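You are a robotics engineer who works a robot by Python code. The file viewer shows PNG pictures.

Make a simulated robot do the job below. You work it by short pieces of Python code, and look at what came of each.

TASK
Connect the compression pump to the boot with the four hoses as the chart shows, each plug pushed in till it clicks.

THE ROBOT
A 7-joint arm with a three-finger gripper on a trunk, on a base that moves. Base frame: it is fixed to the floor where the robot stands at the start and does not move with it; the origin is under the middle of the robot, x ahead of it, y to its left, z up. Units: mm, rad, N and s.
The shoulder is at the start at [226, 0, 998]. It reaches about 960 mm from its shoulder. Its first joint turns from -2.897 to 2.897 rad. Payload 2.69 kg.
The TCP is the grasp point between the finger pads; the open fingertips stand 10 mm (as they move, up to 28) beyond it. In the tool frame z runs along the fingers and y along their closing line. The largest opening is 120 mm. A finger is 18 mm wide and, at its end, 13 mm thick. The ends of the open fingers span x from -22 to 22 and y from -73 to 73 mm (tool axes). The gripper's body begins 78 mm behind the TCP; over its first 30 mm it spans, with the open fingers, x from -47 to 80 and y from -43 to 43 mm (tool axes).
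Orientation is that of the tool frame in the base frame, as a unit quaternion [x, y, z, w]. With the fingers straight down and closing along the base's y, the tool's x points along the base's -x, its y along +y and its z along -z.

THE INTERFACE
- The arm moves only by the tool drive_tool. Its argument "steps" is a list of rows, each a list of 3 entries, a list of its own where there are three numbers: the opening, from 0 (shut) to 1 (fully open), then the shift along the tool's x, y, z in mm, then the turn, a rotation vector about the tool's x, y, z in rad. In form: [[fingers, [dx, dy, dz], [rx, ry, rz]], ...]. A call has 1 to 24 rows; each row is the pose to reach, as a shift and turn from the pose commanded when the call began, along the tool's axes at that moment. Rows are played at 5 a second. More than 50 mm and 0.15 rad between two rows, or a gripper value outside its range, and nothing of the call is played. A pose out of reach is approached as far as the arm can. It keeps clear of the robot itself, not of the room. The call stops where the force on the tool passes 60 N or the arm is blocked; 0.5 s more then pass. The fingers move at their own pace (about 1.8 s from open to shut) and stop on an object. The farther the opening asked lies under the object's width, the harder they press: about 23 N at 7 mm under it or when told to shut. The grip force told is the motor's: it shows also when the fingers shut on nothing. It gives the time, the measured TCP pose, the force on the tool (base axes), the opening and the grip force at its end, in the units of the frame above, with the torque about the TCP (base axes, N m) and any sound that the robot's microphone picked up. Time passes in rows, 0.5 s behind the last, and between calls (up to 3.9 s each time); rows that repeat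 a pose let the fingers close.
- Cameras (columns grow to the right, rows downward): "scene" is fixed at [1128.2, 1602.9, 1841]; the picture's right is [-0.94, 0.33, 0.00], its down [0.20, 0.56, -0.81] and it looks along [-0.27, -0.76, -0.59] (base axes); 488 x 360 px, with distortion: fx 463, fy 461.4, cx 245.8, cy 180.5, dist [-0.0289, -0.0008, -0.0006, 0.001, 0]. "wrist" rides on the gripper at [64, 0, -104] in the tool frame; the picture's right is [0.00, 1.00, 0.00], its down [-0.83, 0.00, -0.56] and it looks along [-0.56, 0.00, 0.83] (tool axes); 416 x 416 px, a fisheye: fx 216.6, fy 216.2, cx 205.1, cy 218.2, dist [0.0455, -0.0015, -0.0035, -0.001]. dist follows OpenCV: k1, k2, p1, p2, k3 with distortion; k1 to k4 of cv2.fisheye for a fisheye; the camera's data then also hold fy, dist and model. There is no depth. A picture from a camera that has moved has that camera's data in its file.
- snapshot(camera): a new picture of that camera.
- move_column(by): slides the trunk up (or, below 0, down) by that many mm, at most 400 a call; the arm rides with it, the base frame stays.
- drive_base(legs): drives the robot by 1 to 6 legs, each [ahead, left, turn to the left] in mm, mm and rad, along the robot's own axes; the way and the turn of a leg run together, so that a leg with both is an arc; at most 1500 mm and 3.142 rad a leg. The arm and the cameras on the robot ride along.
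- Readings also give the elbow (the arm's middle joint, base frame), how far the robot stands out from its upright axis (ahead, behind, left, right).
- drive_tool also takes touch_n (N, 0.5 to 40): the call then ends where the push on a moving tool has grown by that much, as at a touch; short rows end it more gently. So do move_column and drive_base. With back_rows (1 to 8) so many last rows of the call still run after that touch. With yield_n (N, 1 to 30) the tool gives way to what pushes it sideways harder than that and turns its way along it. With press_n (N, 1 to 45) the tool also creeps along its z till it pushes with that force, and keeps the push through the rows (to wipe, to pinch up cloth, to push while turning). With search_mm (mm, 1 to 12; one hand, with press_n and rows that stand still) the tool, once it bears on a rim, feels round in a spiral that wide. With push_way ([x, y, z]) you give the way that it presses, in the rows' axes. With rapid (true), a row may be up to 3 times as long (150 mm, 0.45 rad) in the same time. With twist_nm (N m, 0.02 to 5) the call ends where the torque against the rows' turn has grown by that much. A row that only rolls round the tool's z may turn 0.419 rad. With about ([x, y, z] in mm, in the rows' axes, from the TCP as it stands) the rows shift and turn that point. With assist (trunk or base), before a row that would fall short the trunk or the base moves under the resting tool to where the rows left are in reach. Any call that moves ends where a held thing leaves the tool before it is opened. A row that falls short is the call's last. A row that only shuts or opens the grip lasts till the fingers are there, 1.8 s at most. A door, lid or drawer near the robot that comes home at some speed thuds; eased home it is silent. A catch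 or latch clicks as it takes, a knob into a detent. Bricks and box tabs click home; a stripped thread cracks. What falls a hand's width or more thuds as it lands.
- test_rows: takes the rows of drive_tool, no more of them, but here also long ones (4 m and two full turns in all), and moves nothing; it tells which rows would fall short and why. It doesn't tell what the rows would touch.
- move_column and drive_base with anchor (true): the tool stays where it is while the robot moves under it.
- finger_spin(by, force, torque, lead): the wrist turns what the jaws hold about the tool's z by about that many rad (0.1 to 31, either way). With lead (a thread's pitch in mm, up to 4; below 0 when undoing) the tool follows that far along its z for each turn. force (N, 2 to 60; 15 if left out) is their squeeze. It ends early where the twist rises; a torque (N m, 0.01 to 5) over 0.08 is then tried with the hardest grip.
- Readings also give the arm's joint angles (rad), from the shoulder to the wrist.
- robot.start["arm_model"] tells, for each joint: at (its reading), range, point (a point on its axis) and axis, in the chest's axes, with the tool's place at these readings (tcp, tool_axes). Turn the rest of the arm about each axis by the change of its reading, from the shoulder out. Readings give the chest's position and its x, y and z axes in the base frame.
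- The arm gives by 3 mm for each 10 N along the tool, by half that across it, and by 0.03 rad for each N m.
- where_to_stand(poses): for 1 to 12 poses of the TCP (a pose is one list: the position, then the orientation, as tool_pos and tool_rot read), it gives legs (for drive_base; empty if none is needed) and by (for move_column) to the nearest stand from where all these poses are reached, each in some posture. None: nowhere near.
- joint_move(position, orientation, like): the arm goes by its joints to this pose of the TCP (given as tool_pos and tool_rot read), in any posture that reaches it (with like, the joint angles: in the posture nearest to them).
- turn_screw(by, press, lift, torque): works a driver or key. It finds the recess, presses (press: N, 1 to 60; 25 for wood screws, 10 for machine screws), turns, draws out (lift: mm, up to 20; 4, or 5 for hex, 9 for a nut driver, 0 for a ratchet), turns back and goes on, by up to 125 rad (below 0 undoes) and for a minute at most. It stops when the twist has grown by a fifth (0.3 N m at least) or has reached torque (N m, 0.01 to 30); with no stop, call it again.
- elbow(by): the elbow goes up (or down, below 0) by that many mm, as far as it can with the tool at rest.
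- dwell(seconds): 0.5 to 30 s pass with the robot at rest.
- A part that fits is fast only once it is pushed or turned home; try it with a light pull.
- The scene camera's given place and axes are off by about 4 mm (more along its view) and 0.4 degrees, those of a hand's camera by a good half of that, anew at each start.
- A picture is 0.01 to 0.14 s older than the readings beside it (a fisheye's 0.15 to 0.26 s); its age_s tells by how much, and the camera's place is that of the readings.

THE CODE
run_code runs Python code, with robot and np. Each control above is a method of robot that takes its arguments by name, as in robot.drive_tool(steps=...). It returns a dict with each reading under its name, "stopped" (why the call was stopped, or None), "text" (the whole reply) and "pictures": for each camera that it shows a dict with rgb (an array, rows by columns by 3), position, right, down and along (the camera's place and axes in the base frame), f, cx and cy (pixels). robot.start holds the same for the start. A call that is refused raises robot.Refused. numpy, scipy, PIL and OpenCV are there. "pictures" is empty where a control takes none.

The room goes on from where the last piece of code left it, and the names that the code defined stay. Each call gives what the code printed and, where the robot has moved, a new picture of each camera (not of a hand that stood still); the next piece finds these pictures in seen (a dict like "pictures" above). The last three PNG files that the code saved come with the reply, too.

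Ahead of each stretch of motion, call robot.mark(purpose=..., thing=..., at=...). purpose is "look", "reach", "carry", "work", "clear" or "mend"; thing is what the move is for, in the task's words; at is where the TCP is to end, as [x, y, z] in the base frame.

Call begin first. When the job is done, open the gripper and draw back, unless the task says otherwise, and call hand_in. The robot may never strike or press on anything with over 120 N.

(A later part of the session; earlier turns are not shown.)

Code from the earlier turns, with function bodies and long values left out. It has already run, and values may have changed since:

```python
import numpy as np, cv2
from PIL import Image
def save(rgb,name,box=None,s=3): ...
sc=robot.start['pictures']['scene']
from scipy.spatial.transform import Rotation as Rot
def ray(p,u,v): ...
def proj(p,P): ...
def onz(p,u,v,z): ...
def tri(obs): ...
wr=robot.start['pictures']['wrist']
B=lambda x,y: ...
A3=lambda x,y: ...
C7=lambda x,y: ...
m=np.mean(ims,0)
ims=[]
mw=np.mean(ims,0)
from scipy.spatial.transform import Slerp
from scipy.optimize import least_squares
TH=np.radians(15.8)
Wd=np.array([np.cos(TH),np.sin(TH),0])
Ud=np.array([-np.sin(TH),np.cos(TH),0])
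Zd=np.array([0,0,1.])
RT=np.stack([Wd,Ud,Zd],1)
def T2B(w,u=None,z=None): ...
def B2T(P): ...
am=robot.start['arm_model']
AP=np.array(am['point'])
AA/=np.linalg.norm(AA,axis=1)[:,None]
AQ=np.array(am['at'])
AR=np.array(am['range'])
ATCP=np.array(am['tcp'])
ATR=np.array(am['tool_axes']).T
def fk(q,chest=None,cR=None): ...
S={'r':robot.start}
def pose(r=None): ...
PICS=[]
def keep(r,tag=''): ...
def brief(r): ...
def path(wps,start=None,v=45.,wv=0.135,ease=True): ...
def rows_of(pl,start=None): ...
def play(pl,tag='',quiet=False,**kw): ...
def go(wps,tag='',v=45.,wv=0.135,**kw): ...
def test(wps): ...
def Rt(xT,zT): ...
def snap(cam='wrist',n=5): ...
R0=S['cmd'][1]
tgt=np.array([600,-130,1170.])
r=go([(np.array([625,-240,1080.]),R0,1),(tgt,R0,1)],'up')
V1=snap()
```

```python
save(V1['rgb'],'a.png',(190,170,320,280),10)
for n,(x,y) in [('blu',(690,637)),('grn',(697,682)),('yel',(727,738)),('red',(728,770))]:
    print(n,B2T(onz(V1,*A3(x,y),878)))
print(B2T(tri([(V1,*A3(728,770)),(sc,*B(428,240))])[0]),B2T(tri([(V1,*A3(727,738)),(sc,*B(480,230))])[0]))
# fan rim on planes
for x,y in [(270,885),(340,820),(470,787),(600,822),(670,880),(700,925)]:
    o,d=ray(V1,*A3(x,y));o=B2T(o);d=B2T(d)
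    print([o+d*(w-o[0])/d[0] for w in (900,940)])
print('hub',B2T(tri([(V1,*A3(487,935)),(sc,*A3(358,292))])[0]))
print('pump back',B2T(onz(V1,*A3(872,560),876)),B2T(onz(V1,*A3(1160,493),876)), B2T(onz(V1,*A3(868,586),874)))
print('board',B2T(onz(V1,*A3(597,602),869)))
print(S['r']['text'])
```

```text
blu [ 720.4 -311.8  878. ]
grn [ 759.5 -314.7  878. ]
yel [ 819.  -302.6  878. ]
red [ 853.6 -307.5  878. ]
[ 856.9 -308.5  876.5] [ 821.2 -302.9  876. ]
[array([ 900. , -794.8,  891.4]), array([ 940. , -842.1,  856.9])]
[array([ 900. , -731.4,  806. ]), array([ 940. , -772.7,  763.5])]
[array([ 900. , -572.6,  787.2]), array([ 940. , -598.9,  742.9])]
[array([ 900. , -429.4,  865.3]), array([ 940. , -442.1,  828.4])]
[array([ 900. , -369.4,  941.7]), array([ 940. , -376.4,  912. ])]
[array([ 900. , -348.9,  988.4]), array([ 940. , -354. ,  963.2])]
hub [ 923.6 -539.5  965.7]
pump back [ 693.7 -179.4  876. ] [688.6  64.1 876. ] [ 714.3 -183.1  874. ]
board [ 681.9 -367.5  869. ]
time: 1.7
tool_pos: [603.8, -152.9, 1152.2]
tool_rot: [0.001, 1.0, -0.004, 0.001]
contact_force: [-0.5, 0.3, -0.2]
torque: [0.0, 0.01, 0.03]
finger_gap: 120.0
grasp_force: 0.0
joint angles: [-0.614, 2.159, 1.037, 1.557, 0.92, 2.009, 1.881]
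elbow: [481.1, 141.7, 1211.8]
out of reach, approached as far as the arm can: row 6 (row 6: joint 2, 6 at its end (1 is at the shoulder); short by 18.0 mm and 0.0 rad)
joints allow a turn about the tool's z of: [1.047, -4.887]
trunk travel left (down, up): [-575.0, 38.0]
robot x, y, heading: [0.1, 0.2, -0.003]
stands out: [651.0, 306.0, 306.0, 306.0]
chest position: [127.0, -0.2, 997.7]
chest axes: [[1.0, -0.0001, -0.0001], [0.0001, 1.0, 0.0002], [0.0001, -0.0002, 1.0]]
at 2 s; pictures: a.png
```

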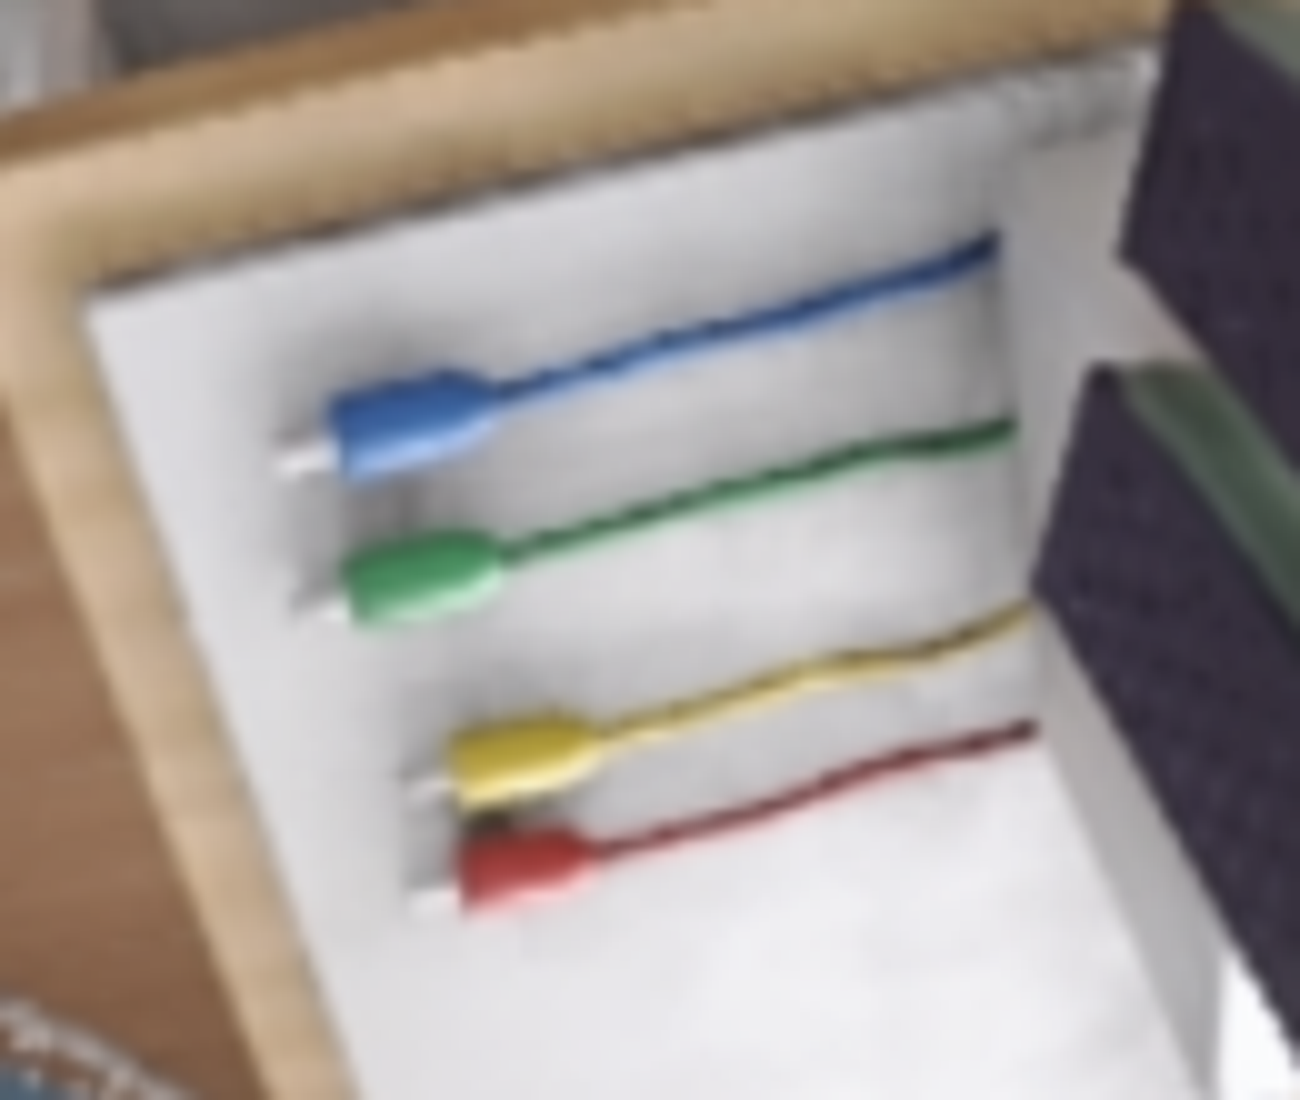

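```python
def chest_for(wb,ub,hd=TH,z=1035.):
    cR=Rot.from_rotvec([0,0,hd]).as_matrix()
    return T2B(wb,ub,0)+cR@np.array([126.9,0,z]),cR
def ik(p,R,chest,cR,q0,wq=0.02):
    q0=np.clip(q0,AR[:,0]+1e-3,AR[:,1]-1e-3)
    def f(q):
        pp,RR,_=fk(q,chest,cR)
        m=np.minimum(q-AR[:,0],AR[:,1]-q)
        return np.r_[(pp-p),200*Rot.from_matrix(RR@R.T).as_rotvec(),wq*10*(q-q0),3*np.maximum(0.35-m,0)]
    s=least_squares(f,q0,bounds=(AR[:,0],AR[:,1]),max_nfev=60)
    e=np.linalg.norm(s.fun[:6]);q=s.x
    return q,e,np.minimum(q-AR[:,0],AR[:,1]-q).min()
c,s_=np.cos(np.radians(20)),np.sin(np.radians(20))
poses={'pick-blu':((720,-305,885),Rt([0,1,0],[0,0,-1])),
'pick-red':((857,-305,885),Rt([0,1,0],[0,0,-1])),
'corner':((900,-220,1000),Rt([0.7,.7,0],[0,0,-1])),
'port1':((880,-130,935),Rt([1,0,0],[0,0,-1])),
'port4':((870,20,935),Rt([1,0,0],[0,0,-1])),
'pick+blu':((715,355,885),Rt([0,-1,0],[0,s_,-c])),
'pick+red':((851,360,885),Rt([0,-1,0],[0,s_,-c])),
'knee':((1055,235,1030),Rt([0,0,1],[c,0,-s_])),
'ankle':((1085,5,1020),Rt([0,0,1],[c,0,-s_])),
'foot':((1030,-80,1020),Rt([0,0,1],[c,0,-s_]))}
q0=np.array(S['r']['joint angles'])
np.set_printoptions(precision=2)
for wb in (140,200,260):
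    ch,cR=chest_for(wb,30)
    print('wb',wb)
    for n,(p,R) in poses.items():
        best=None
        for d7 in (0,-2,-4):
            qq=q0.copy();qq[6]+=d7
            q,e,m=ik(T2B(p),R,ch,cR,qq)
            if best is None or e-m<best[1]-best[2]-0.02: best=(q,e,m)
        q,e,m=best
        print('  ',n,q,round(e,1),round(m,2),B2T(fk(q,ch,cR)[2][3]).round())
```

```text
wb 140
   pick-blu [-0.13  1.51  1.3   1.84  1.57  1.85  3.  ] 2.4 0.0 [ 728.   43. 1021.]
   pick-red [-0.09  1.87  1.71  1.38  1.25  1.49 -2.83] 0.0 0.17 [ 714.   27. 1137.]
   corner [-0.23  1.91  1.48  1.27  1.27  1.76 -1.86] 0.0 0.25 [ 704.   74. 1159.]
   port1 [-0.52  1.82  1.47  1.59  1.32  1.66 -1.1 ] 0.0 0.34 [ 686.  172. 1128.]
   port4 [-0.88  1.82  1.44  1.73  1.3   1.66 -0.88] 0.0 0.34 [ 616.  275. 1129.]
   pick+blu [-1.66  1.81  1.52  2.06  1.65  1.63  1.18] 0.0 0.35 [ 370.  381. 1123.]
   pick+red [-1.29  1.81  1.62  1.61  1.66  1.62  1.26] 0.0 0.35 [ 498.  356. 1120.]
   knee [-1.27  1.52  1.34  1.75  2.26  0.75 -0.71] 0.0 0.6 [ 507.  364. 1025.]
   ankle [-0.86  1.77  1.56  1.8   2.54  0.97 -1.37] 0.0 0.32 [ 623.  275. 1108.]
   foot [-0.75  1.82  1.56  1.96  2.57  1.19 -1.53] 0.0 0.3 [ 646.  242. 1124.]
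wb 200
   pick-blu [-0.15  1.66  1.4   1.98  1.42  1.69  2.86] 0.0 0.14 [ 786.   48. 1073.]
   pick-red [-0.14  1.93  1.71  1.6   1.21  1.43 -2.98] 0.0 0.02 [ 767.   43. 1158.]
   corner [-0.32  1.91  1.4   1.52  1.24  1.75 -2.04] 0.0 0.26 [ 758.  104. 1160.]
   port1 [-0.6   1.82  1.41  1.81  1.29  1.66 -1.24] 0.0 0.34 [ 733.  198. 1129.]
   port4 [-0.99  1.82  1.38  1.95  1.27  1.66 -0.99] 0.0 0.35 [ 647.  301. 1130.]
   pick+blu [-1.84  1.79  1.47  2.22  1.66  1.65  1.19] 0.0 0.35 [ 368.  378. 1115.]
   pick+red [-1.46  1.81  1.58  1.82  1.66  1.63  1.21] 0.0 0.35 [ 502.  373. 1122.]
   knee [-1.27  1.15  1.02  1.95  2.34  1.08 -0.44] 0.0 0.52 [556. 341. 904.]
   ankle [-0.97  1.81  1.54  2.02  2.56  1.05 -1.45] 0.0 0.31 [ 654.  299. 1120.]
   foot [-0.82  1.82  1.52  2.16  2.57  1.31 -1.58] 0.0 0.3 [ 690.  261. 1125.]
wb 260
   pick-blu [-0.1   1.68  1.4   2.11  1.39  1.66  2.69] 0.0 0.31 [ 846.   32. 1081.]
   pick-red [-0.12  2.16  1.87  1.77  0.99  1.22 -3.  ] 5.0 0.0 [ 793.   34. 1228.]
   corner [-0.38  1.9   1.33  1.72  1.2   1.75 -2.2 ] 0.0 0.26 [ 813.  123. 1160.]
   port1 [-0.66  1.82  1.36  2.01  1.26  1.65 -1.39] 0.0 0.35 [ 782.  216. 1131.]
   port4 [-1.1   1.82  1.31  2.14  1.22  1.64 -1.09] 0.0 0.35 [ 676.  323. 1132.]
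   pick+blu [-2.02  1.76  1.42  2.35  1.66  1.66  1.24] 0.0 0.21 [ 364.  362. 1108.]
   pick+red [-1.62  1.81  1.53  2.    1.66  1.63  1.19] 0.0 0.35 [ 504.  380. 1123.]
   knee [-1.44  1.17  1.09  2.13  2.28  1.09 -0.5 ] 0.0 0.43 [561. 361. 909.]
   ankle [-1.07  1.8   1.49  2.22  2.56  1.15 -1.49] 0.0 0.3 [ 687.  320. 1118.]
   foot [-0.87  1.82  1.46  2.34  2.55  1.44 -1.62] 0.0 0.23 [ 738.  274. 1126.]
at 2 s; pictures: none, as the robot has not moved
```

```python
np.set_printoptions(precision=1)
tb=T2B(140,0,0)
# leg as an arc: body-frame displacement that ends at tb with heading TH
th=TH+0.003
V=np.array([[np.sin(th)/th,-(1-np.cos(th))/th],[(1-np.cos(th))/th,np.sin(th)/th]])
leg=np.linalg.solve(V,tb[:2]);print(leg)
robot.mark(purpose='reach',thing='hoses and chart (stand before the table)',at=T2B(744,-153,1188).tolist())
r=keep(robot.drive_base(legs=[[float(leg[0]),float(leg[1]),float(th)]]),'base');brief(r)
r=keep(robot.move_column(by=36));brief(r)
S['cmd']=pose()
print(r['robot x, y, heading'],r['trunk travel left (down, up)'],r['chest position'])
V2=snap();save(V2['rgb'],'a.png',None,3)
```

```text
[139.2  19.1]
stop: None | T [ 743.  -154.5 1151.5] | F(T) [ 0.2 -0.2  0.3] | tq [-0.05, 0.04, 0.0] | gap 120.0 0.1 | q [-0.613, 2.159, 1.038, 1.555, 0.92, 2.011, 1.881] | elbow [ 620.6  139.9 1214.5]
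stop: None | T [ 743.  -154.2 1187.9] | F(T) [-0.5  0.   0.3] | tq [-0.05, 0.02, 0.01] | gap 120.0 0.1 | q [-0.609, 2.162, 1.037, 1.546, 0.92, 2.016, 1.883] | elbow [ 620.7  139.5 1248.6]
[132.5, 37.6, 0.277] [-611.0, 2.0] [255.3, 71.1, 1031.4]
at 4 s; pictures: scene, wrist, a.png
```

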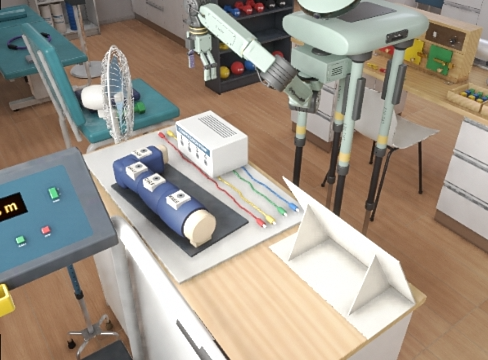

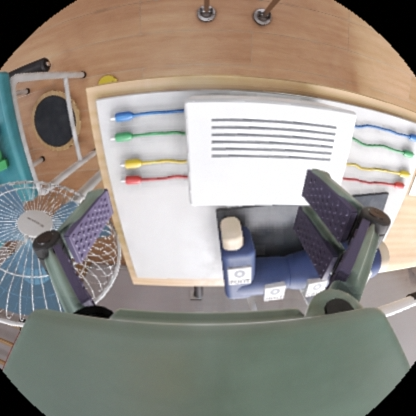

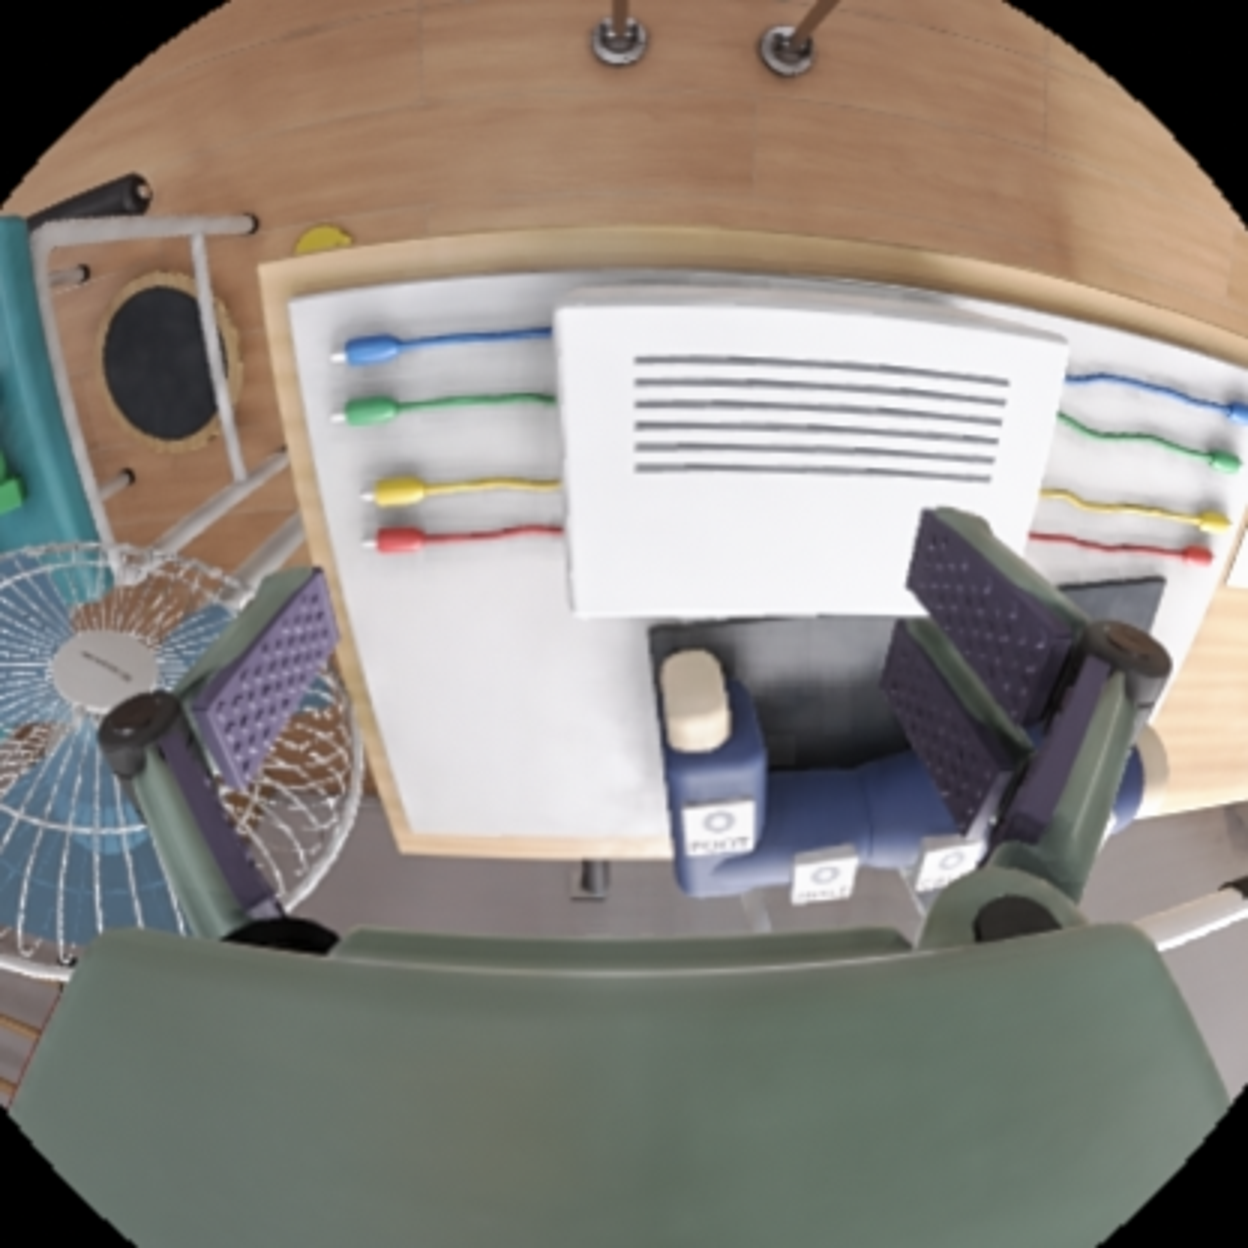

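```python
def ok(wps):
    t=robot.test_rows(steps=rows_of(wps))['text']
    good='would fall short' not in t or 'no row' in t
    print('test:',t[:400]);return good
def dirT(az,el): 
    a,e=np.radians(az),np.radians(el);return np.array([np.cos(e)*np.cos(a),np.cos(e)*np.sin(a),np.sin(e)])
w1=(T2B(760,170,1170),Rt(-dirT(15,0),dirT(15,-76)),1)
w2=(T2B(600,490,1125),Rt(-dirT(42,0),dirT(42,-50)),1)
if ok([w1,w2]):
    robot.mark(purpose='look',thing='chart',at=w2[0].tolist())
    r=go([w1],'over');V3=snap()
    r=go([w2],'chart');V4=snap(n=8)
    save(V3['rgb'],'a.png',None,3)
    save(V4['rgb'],'b.png',None,3)
    save(V4['rgb'][::-1,::-1],'c.png',(90,130,330,340),6)
```

```text
test: every row is in reach
stop: None | T [ 759.9  170.6 1169.9] | F(T) [ 0.3 -0.4  0.6] | tq [-0.01, 0.0, 0.04] | gap 120.0 0.1 | q [-1.384, 1.96, 0.874, 1.719, 1.196, 1.97, 2.328] | elbow [ 451.1  314.8 1192. ]
   >> joints allow a turn about the tool's z of: [0.698, -0.175]
stop: None | T [ 600.4  491.6 1122.7] | F(T) [ 0.  -0.2 -0.4] | tq [-0.01, 0.0, 0.02] | gap 120.0 0.1 | q [-2.065, 1.604, 0.845, 1.85, 1.682, 1.648, 2.667] | elbow [ 220.2  329.8 1070. ]
   >> joints allow a turn about the tool's z of: [0.175, -5.76]
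at 9 s; pictures: scene, wrist, a.png, b.png, c.png
```

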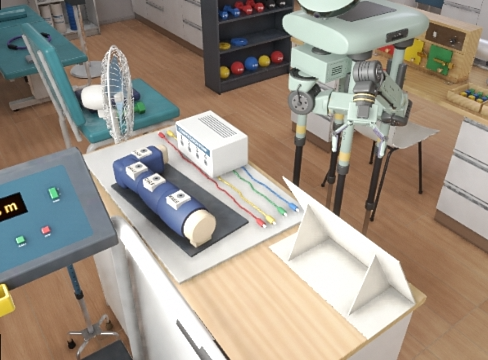

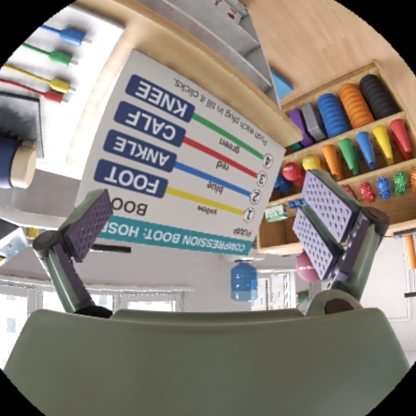

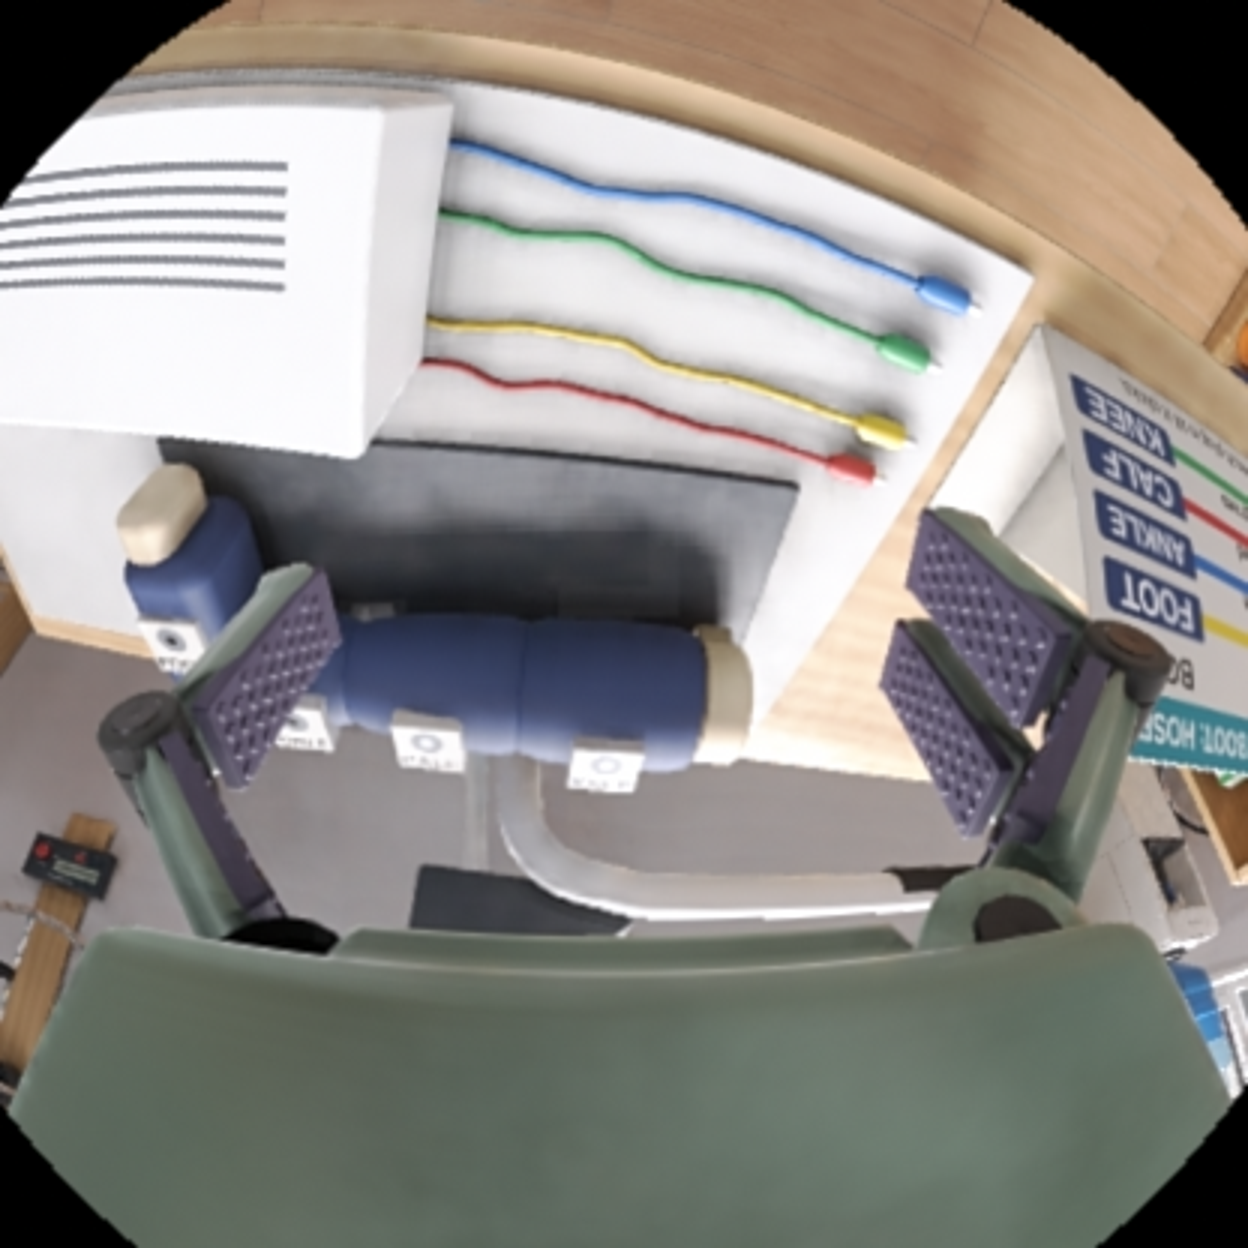

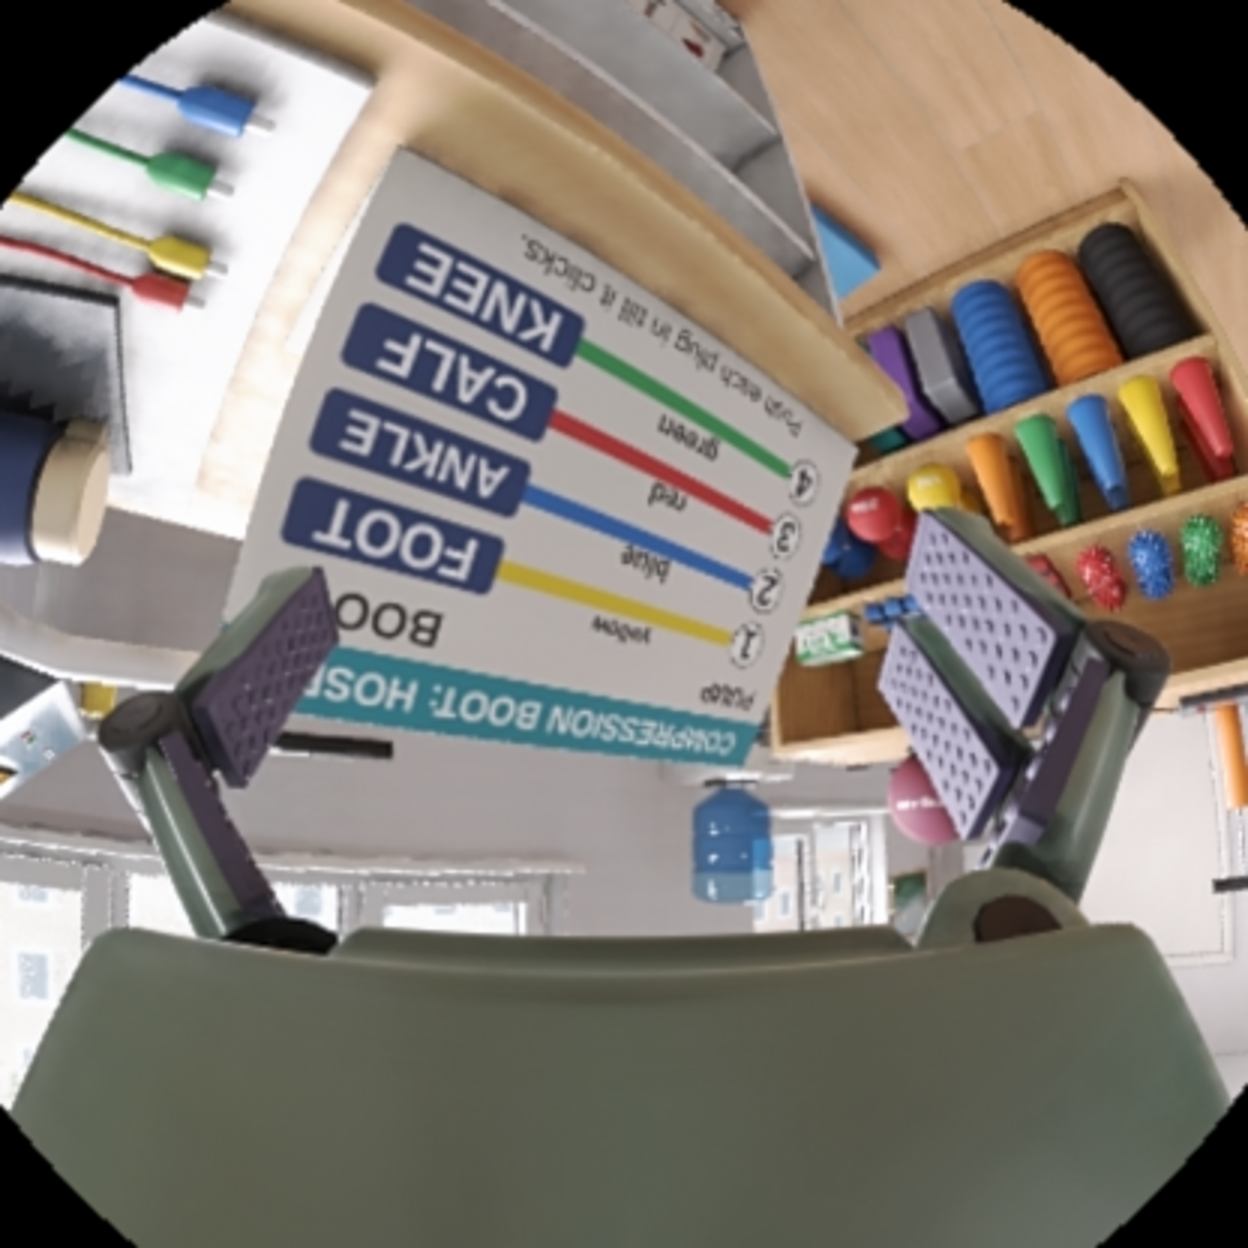

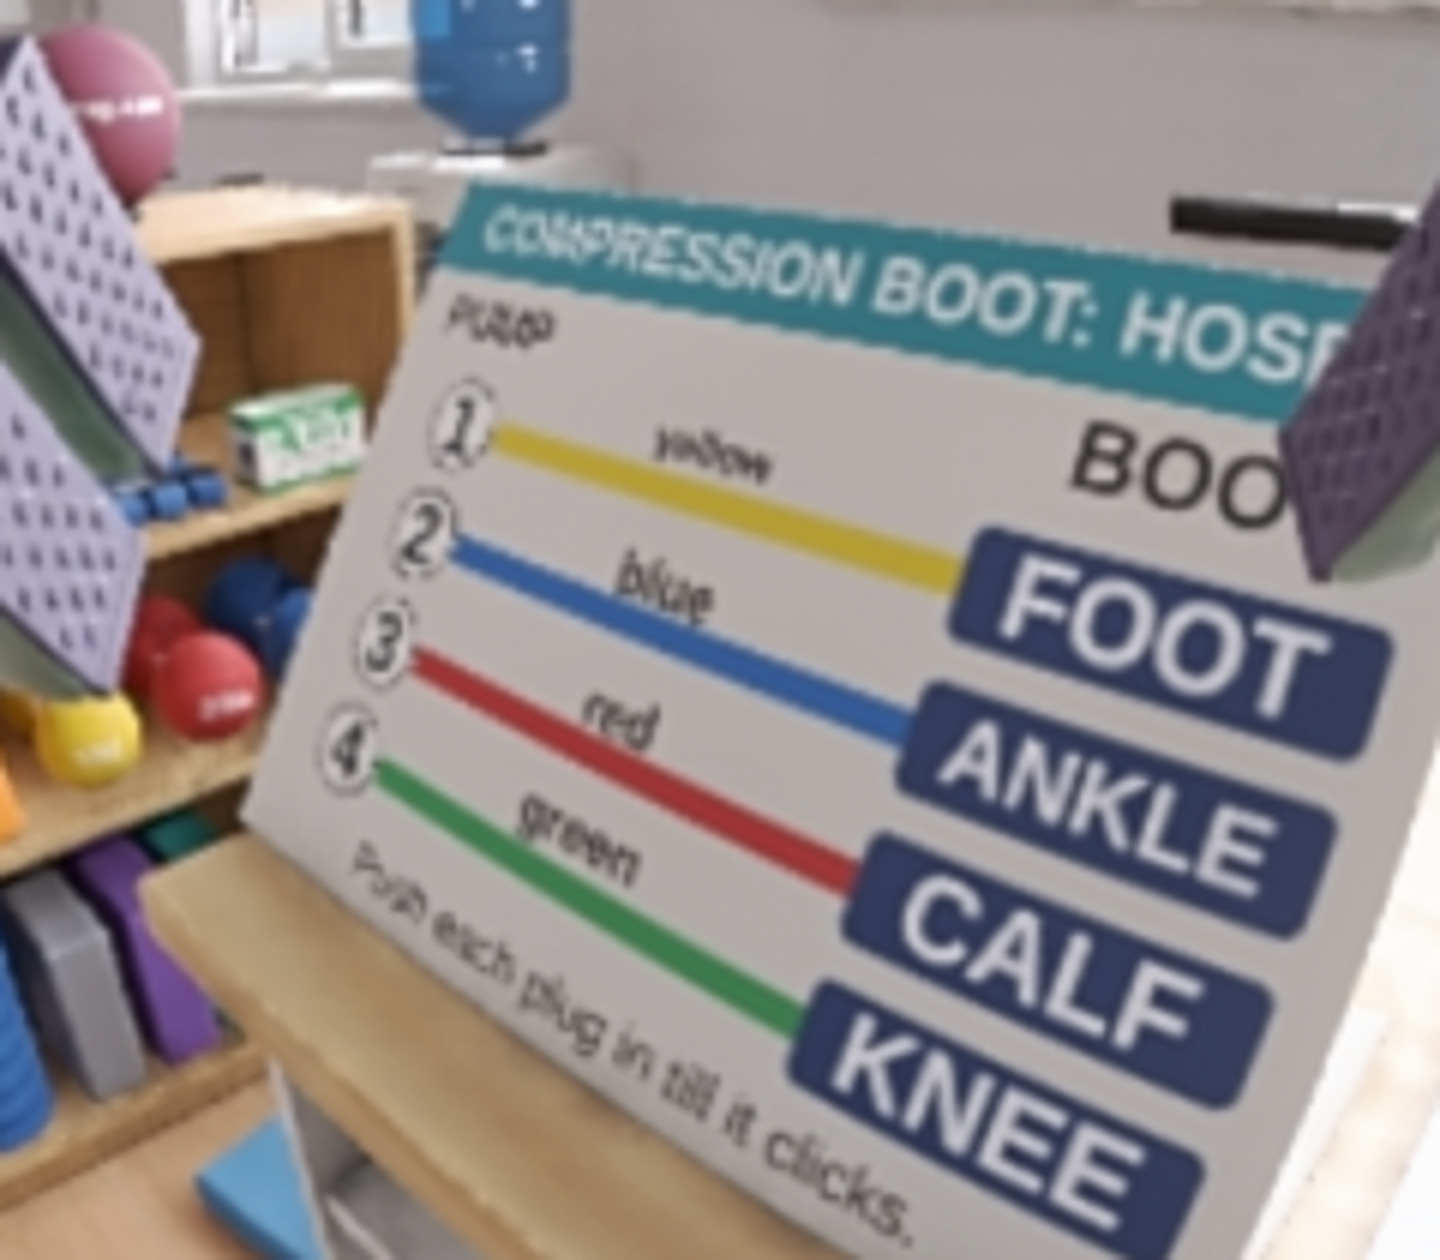

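```python
def ortho(p,z,wr_,ur_,res=0.25,name=None,grid=None):
    ws=np.arange(wr_[0],wr_[1],res);us=np.arange(ur_[0],ur_[1],res)
    UU,WW=np.meshgrid(us,ws)
    P=np.stack([WW.ravel(),UU.ravel(),np.full(WW.size,z)],1)@RT.T
    uv=proj(p,P).reshape(WW.shape+(2,)).astype(np.float32)
    im=cv2.remap(np.asarray(p['rgb'],np.float32),uv[...,0],uv[...,1],cv2.INTER_CUBIC)
    im=np.ascontiguousarray(np.clip(im,0,255).astype(np.uint8))
    if grid:
        for w in range(int(np.ceil(wr_[0]/grid)*grid),int(wr_[1]),grid):
            y=int((w-wr_[0])/res);cv2.line(im,(0,y),(12,y),(0,0,0),1);cv2.putText(im,str(w),(14,y+4),0,0.4,(0,0,0),1)
            for u in range(int(np.ceil(ur_[0]/grid)*grid),int(ur_[1]),grid):
                cv2.circle(im,(int((u-ur_[0])/res),y),1,(255,0,255),-1)
        for u in range(int(np.ceil(ur_[0]/grid)*grid),int(ur_[1]),grid):
            x=int((u-ur_[0])/res);cv2.line(im,(x,0),(x,12),(0,0,0),1);cv2.putText(im,str(u),(x-12,24),0,0.4,(0,0,0),1)
    if name: Image.fromarray(im).save(name)
    return im
a=ortho(V3,877,(690,890),(310,410),0.2,grid=10);b=ortho(V4,877,(690,890),(310,410),0.2,grid=10);c_=ortho(dict(sc,rgb=m),877,(690,890),(310,410),0.2,grid=10)
Image.fromarray(np.hstack([a,b,c_])).save('a.png')
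save(V3['rgb'],'b.png',(100,20,200,160),9)
save(V3['rgb'],'c.png',(30,190,230,280),8)
```

```text
Traceback (most recent call last):
  File "code11", line 19, in <module>
    Image.fromarray(np.hstack([a,b,c_])).save('a.png')
                    ~~~~~~~~~^^^^^^^^^^
ValueError: all the input arrays must have same number of dimensions, but the array at index 0 has 3 dimension(s) and the array at index 2 has 2 dimension(s)
at 9 s; pictures: none, as the robot has not moved
```

```python
SC0=snap('scene',8)
a=ortho(V3,877,(690,890),(310,410),0.2,grid=10);b=ortho(V4,877,(690,890),(310,410),0.2,grid=10);c_=ortho(SC0,877,(690,890),(310,410),0.2,grid=10)
Image.fromarray(np.hstack([a,b,c_])).save('a.png')
save(V3['rgb'],'b.png',(100,20,200,160),9)
save(V3['rgb'],'c.png',(30,190,230,280),8)
```

```text
at 9 s; pictures: a.png, b.png, c.png
```

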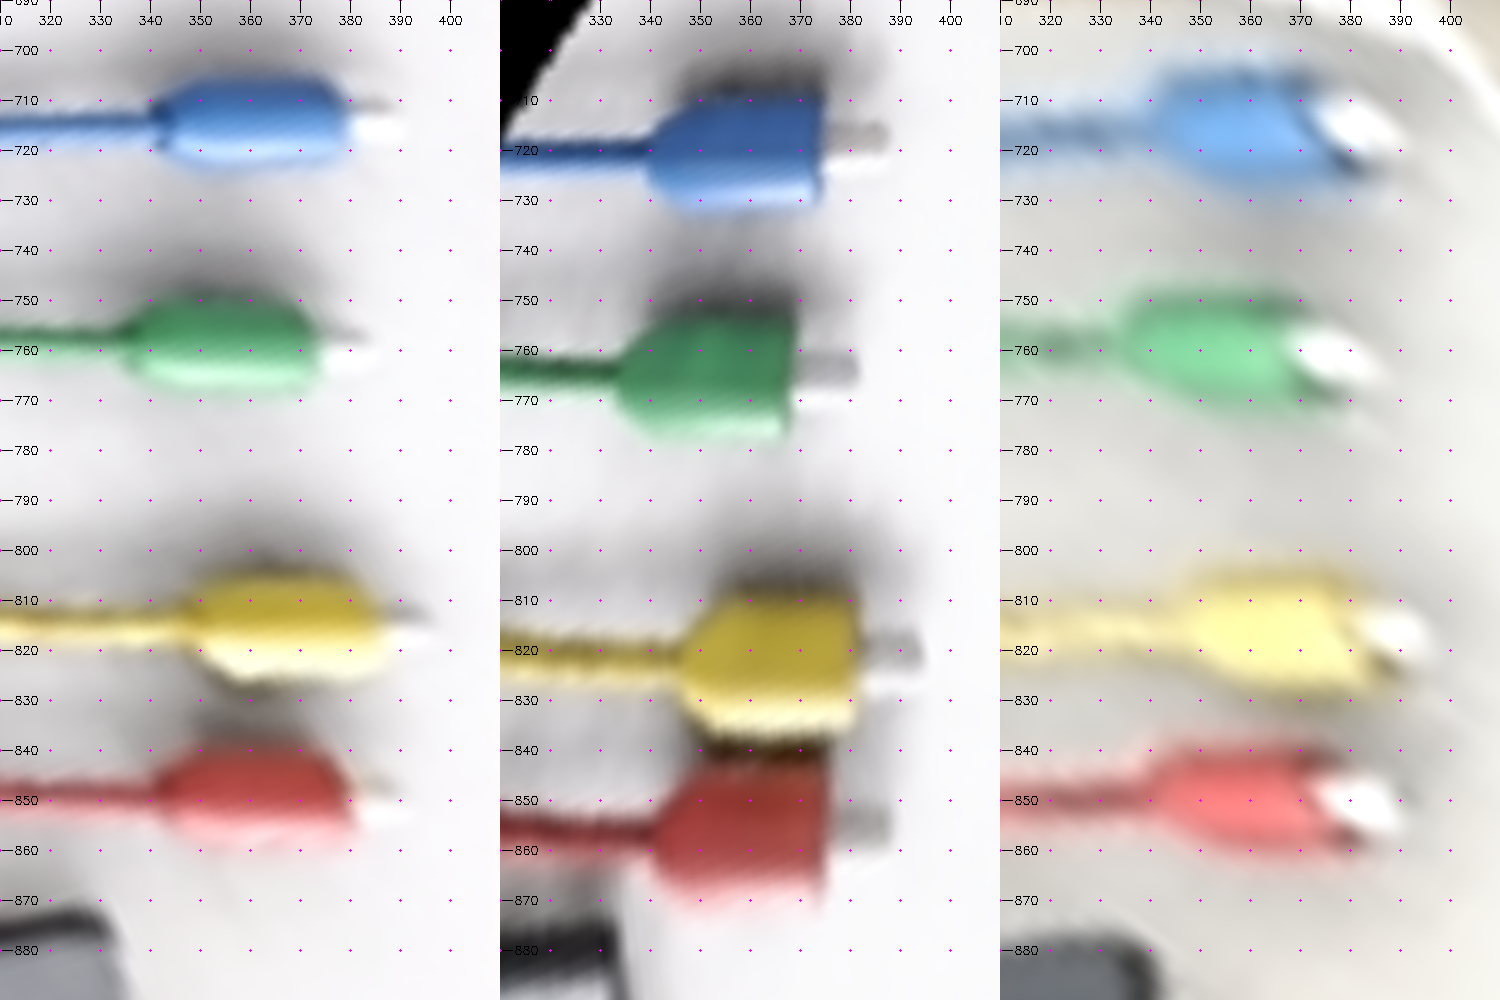

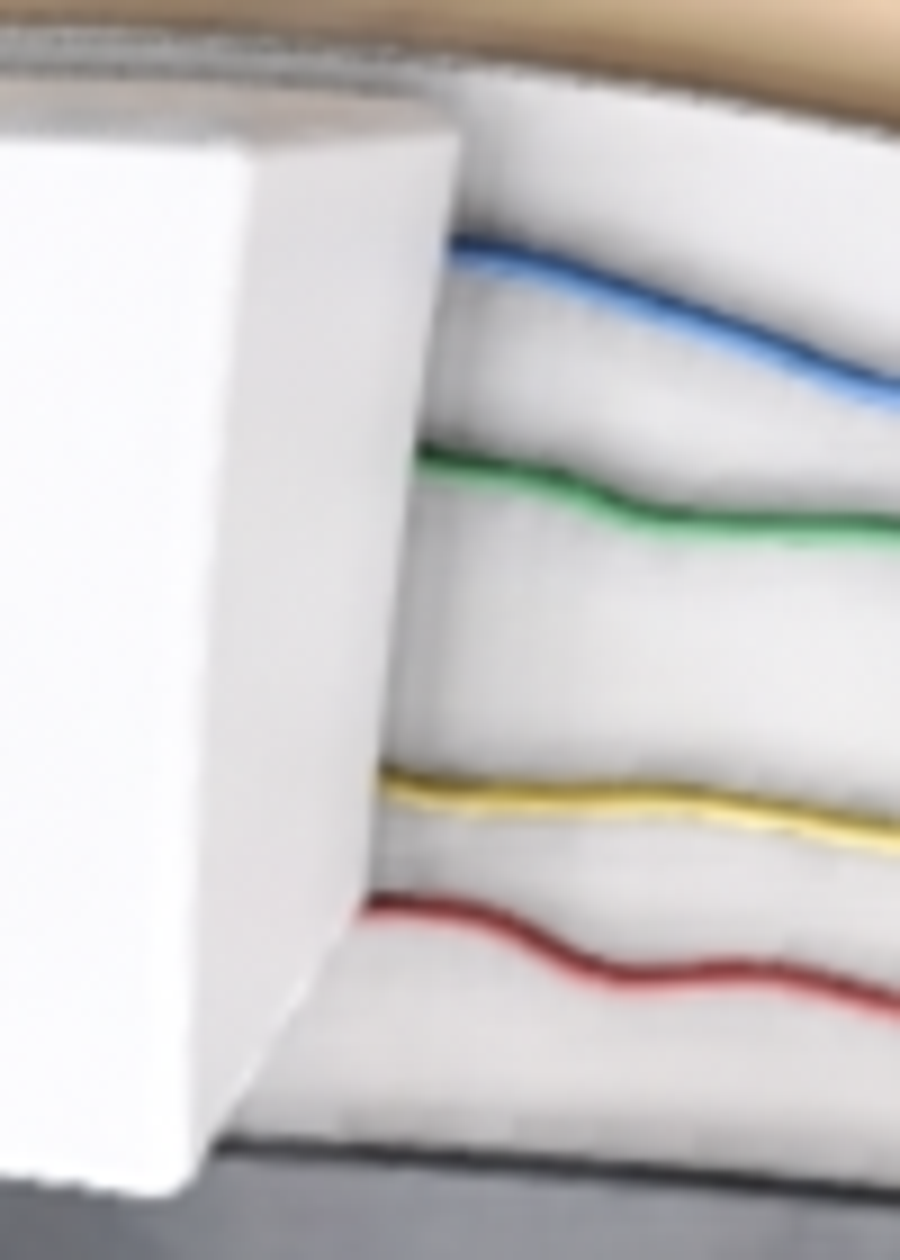

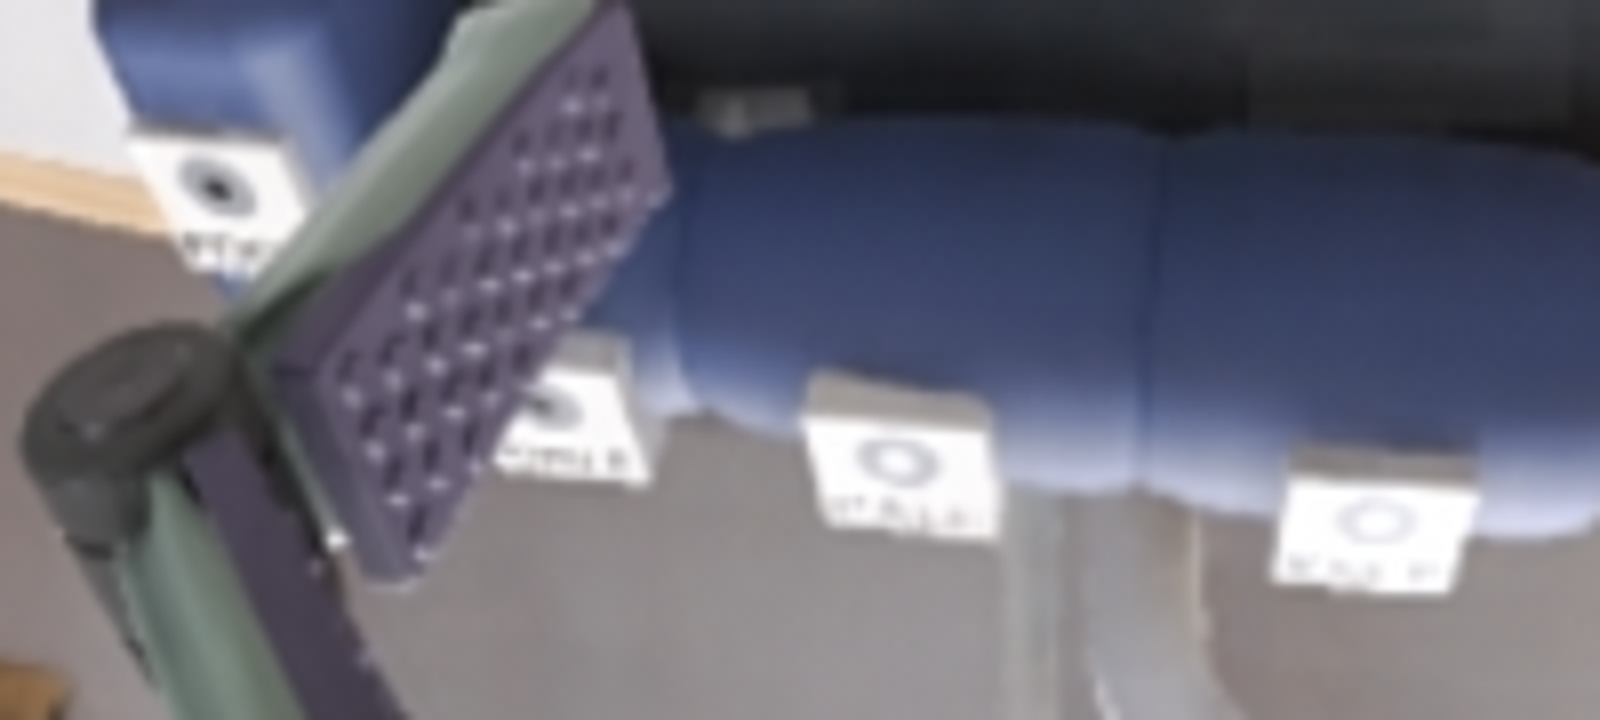

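```python
def savegrid(rgb,name,box,s,step=10,pts=None):
    im=Image.fromarray(np.clip(np.asarray(rgb),0,255).astype(np.uint8)).crop(box)
    im=np.array(im.resize((int(im.width*s),int(im.height*s)),Image.BICUBIC))
    f=lambda u,v:(int(round((u-box[0]+.5)*s-.5)),int(round((v-box[1]+.5)*s-.5)))
    if step:
        for u in range(int(np.ceil(box[0]/step)*step),box[2],step):
            x=f(u,0)[0];cv2.line(im,(x,0),(x,8),(255,0,255),1);cv2.putText(im,str(u),(x-12,20),0,0.4,(255,0,255),1)
        for v in range(int(np.ceil(box[1]/step)*step),box[3],step):
            y=f(0,v)[1];cv2.line(im,(0,y),(8,y),(255,0,255),1);cv2.putText(im,str(v),(10,y+4),0,0.4,(255,0,255),1)
    if pts is not None:
        for u,v in pts: cv2.circle(im,f(u,v),2,(0,255,0),-1)
    if name: Image.fromarray(im).save(name)
    return im
savegrid(V4['rgb'],'a.png',(20,170,140,320),8)
savegrid(V4['rgb'],'b.png',(280,160,400,310),8)
for V in (V2,V3,V4):
    p,R=V['tp'];print(R.T@(V['position']-p),np.round(R.T@V['along'],4).tolist(),np.round(R.T@V['right'],4).tolist())
```

```text
[  64.2   -0.2 -104.4] [-0.5558, -0.0006, 0.8313] [0.003, 0.9999, 0.0027]
[  64.    -0.8 -105.5] [-0.5535, 0.0019, 0.8329] [0.0034, 1.0001, -0.0]
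[  63.8   -1.5 -106.4] [-0.5557, 0.0032, 0.8313] [0.0052, 1.0, -0.0002]
at 9 s; pictures: a.png, b.png
```

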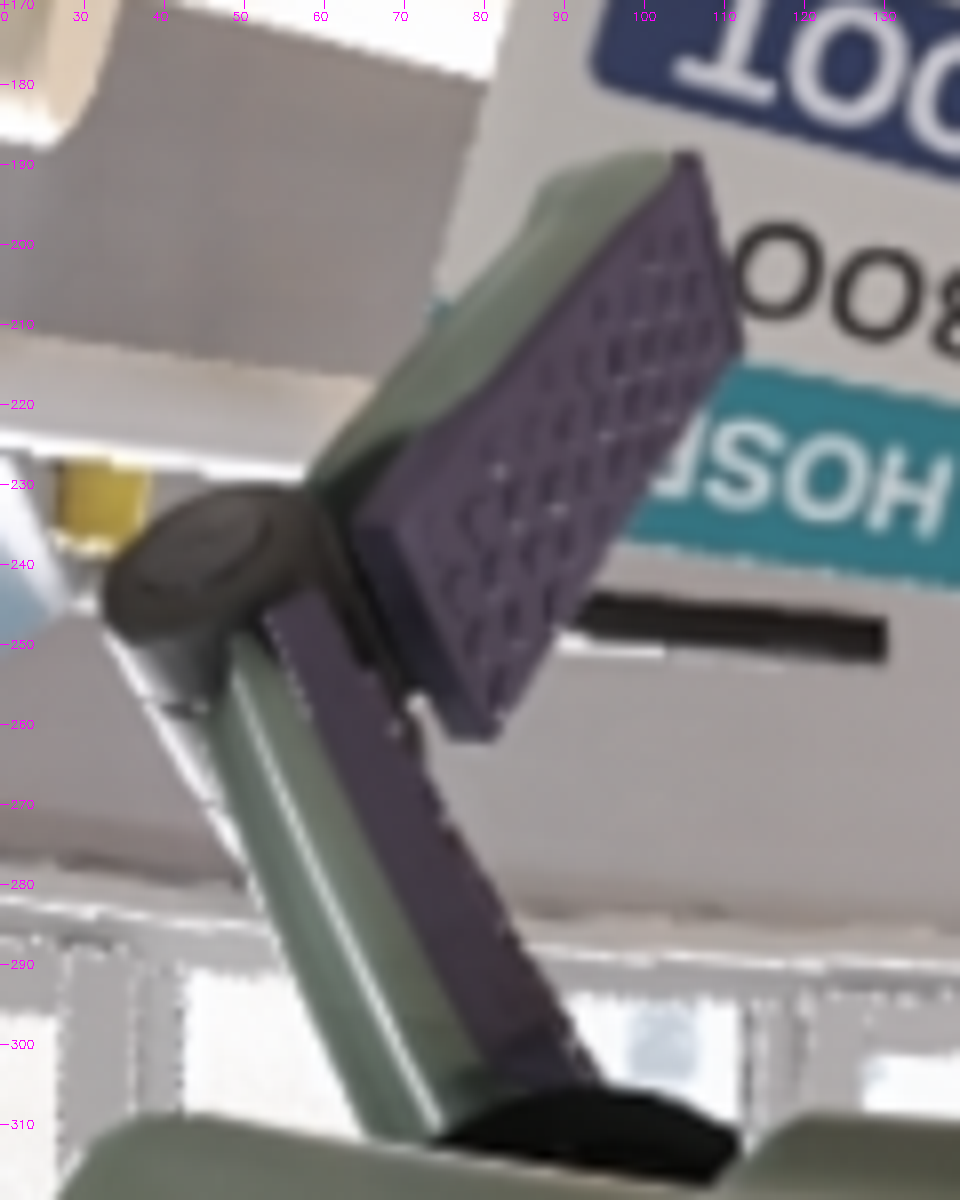

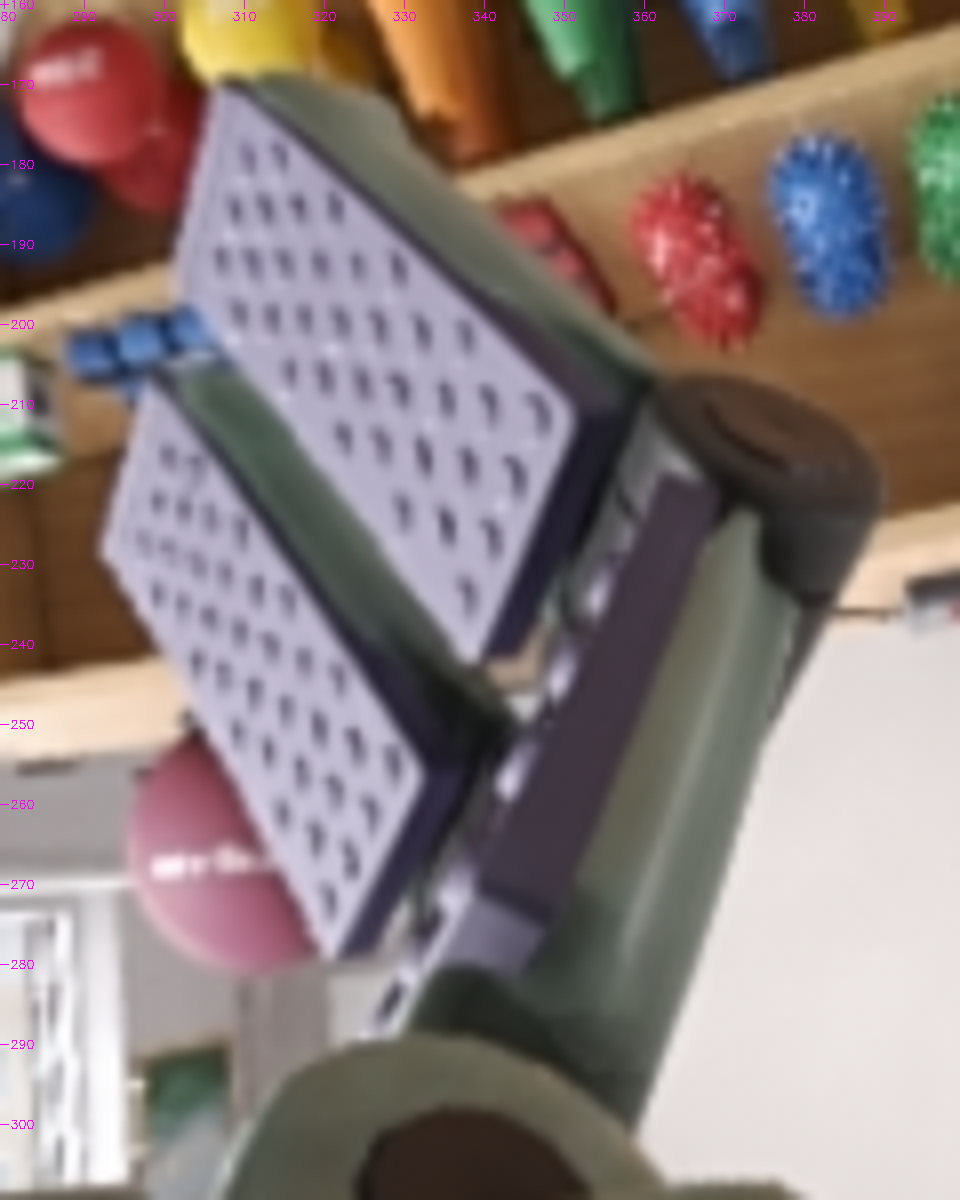

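```python
r_=robot.snapshot(camera='wrist');print([k for k in r_ if k!='pictures'])
for V in [wr]+PICS:
    p,R=V.get('tp',pose(robot.start));print(V.get('tag'),np.round(R.T@(V['position']-p),2),np.round(R.T@V['along'],4).tolist(),np.round(R.T@V['right'],4).tolist())
aN=np.array([-0.5565,0,0.8308]);aN/=np.linalg.norm(aN);rN=np.array([0,1.,0]);dN=np.cross(aN,rN)
MN=np.stack([rN,dN,aN],1);tN=np.array([64,0,-104.])
def toolcam(he=np.zeros(6)):
    M=Rot.from_rotvec(he[3:]).as_matrix()@MN
    return dict(wr,position=tN+he[:3],right=M[:,0],down=M[:,1],along=M[:,2])
G=lambda box,s:(lambda x,y:(box[0]+(x+.5)/s-.5,box[1]+(y+.5)/s-.5))
ga=G((20,170),8);gb=G((280,160),8)
tc=toolcam()
def ony(p,u,v,y):
    o,d=ray(p,u,v);return o+d*(y-o[1])/d[1]
TH_=[ga(698,152),ga(746,350),ga(494,743),ga(385,525)]
P1_=[gb(218,82),gb(168,293),gb(476,668),gb(577,408)]
P2_=[gb(148,372),gb(99,553),gb(331,960),gb(427,772)]
for uv in TH_: print('thumb',ony(tc,*uv,-60))
for uv in P1_+P2_: print('pair',ony(tc,*uv,60))
```

```text
['stopped', 'text', 'taken']
None [  63.6    1.6 -104.7] [-0.5565, 0.0036, 0.8308] [0.0065, 1.0, -0.0001]
thumb [ 10.3 -60.    8.8]
thumb [ -7.6 -60.    8.6]
thumb [ -6.  -60.  -38.2]
thumb [ 11.5 -60.  -39. ]
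pair [22.3 60.   9.7]
pair [ 4.3 60.  10.1]
pair [  7.  60. -39.]
pair [ 23.9  60.  -38.6]
pair [-3.  60.  10.2]
pair [-21.4  60.   10.4]
pair [-18.2  60.  -38.5]
pair [ -1.1  60.  -38.8]
at 9 s; pictures: none, as the robot has not moved
```

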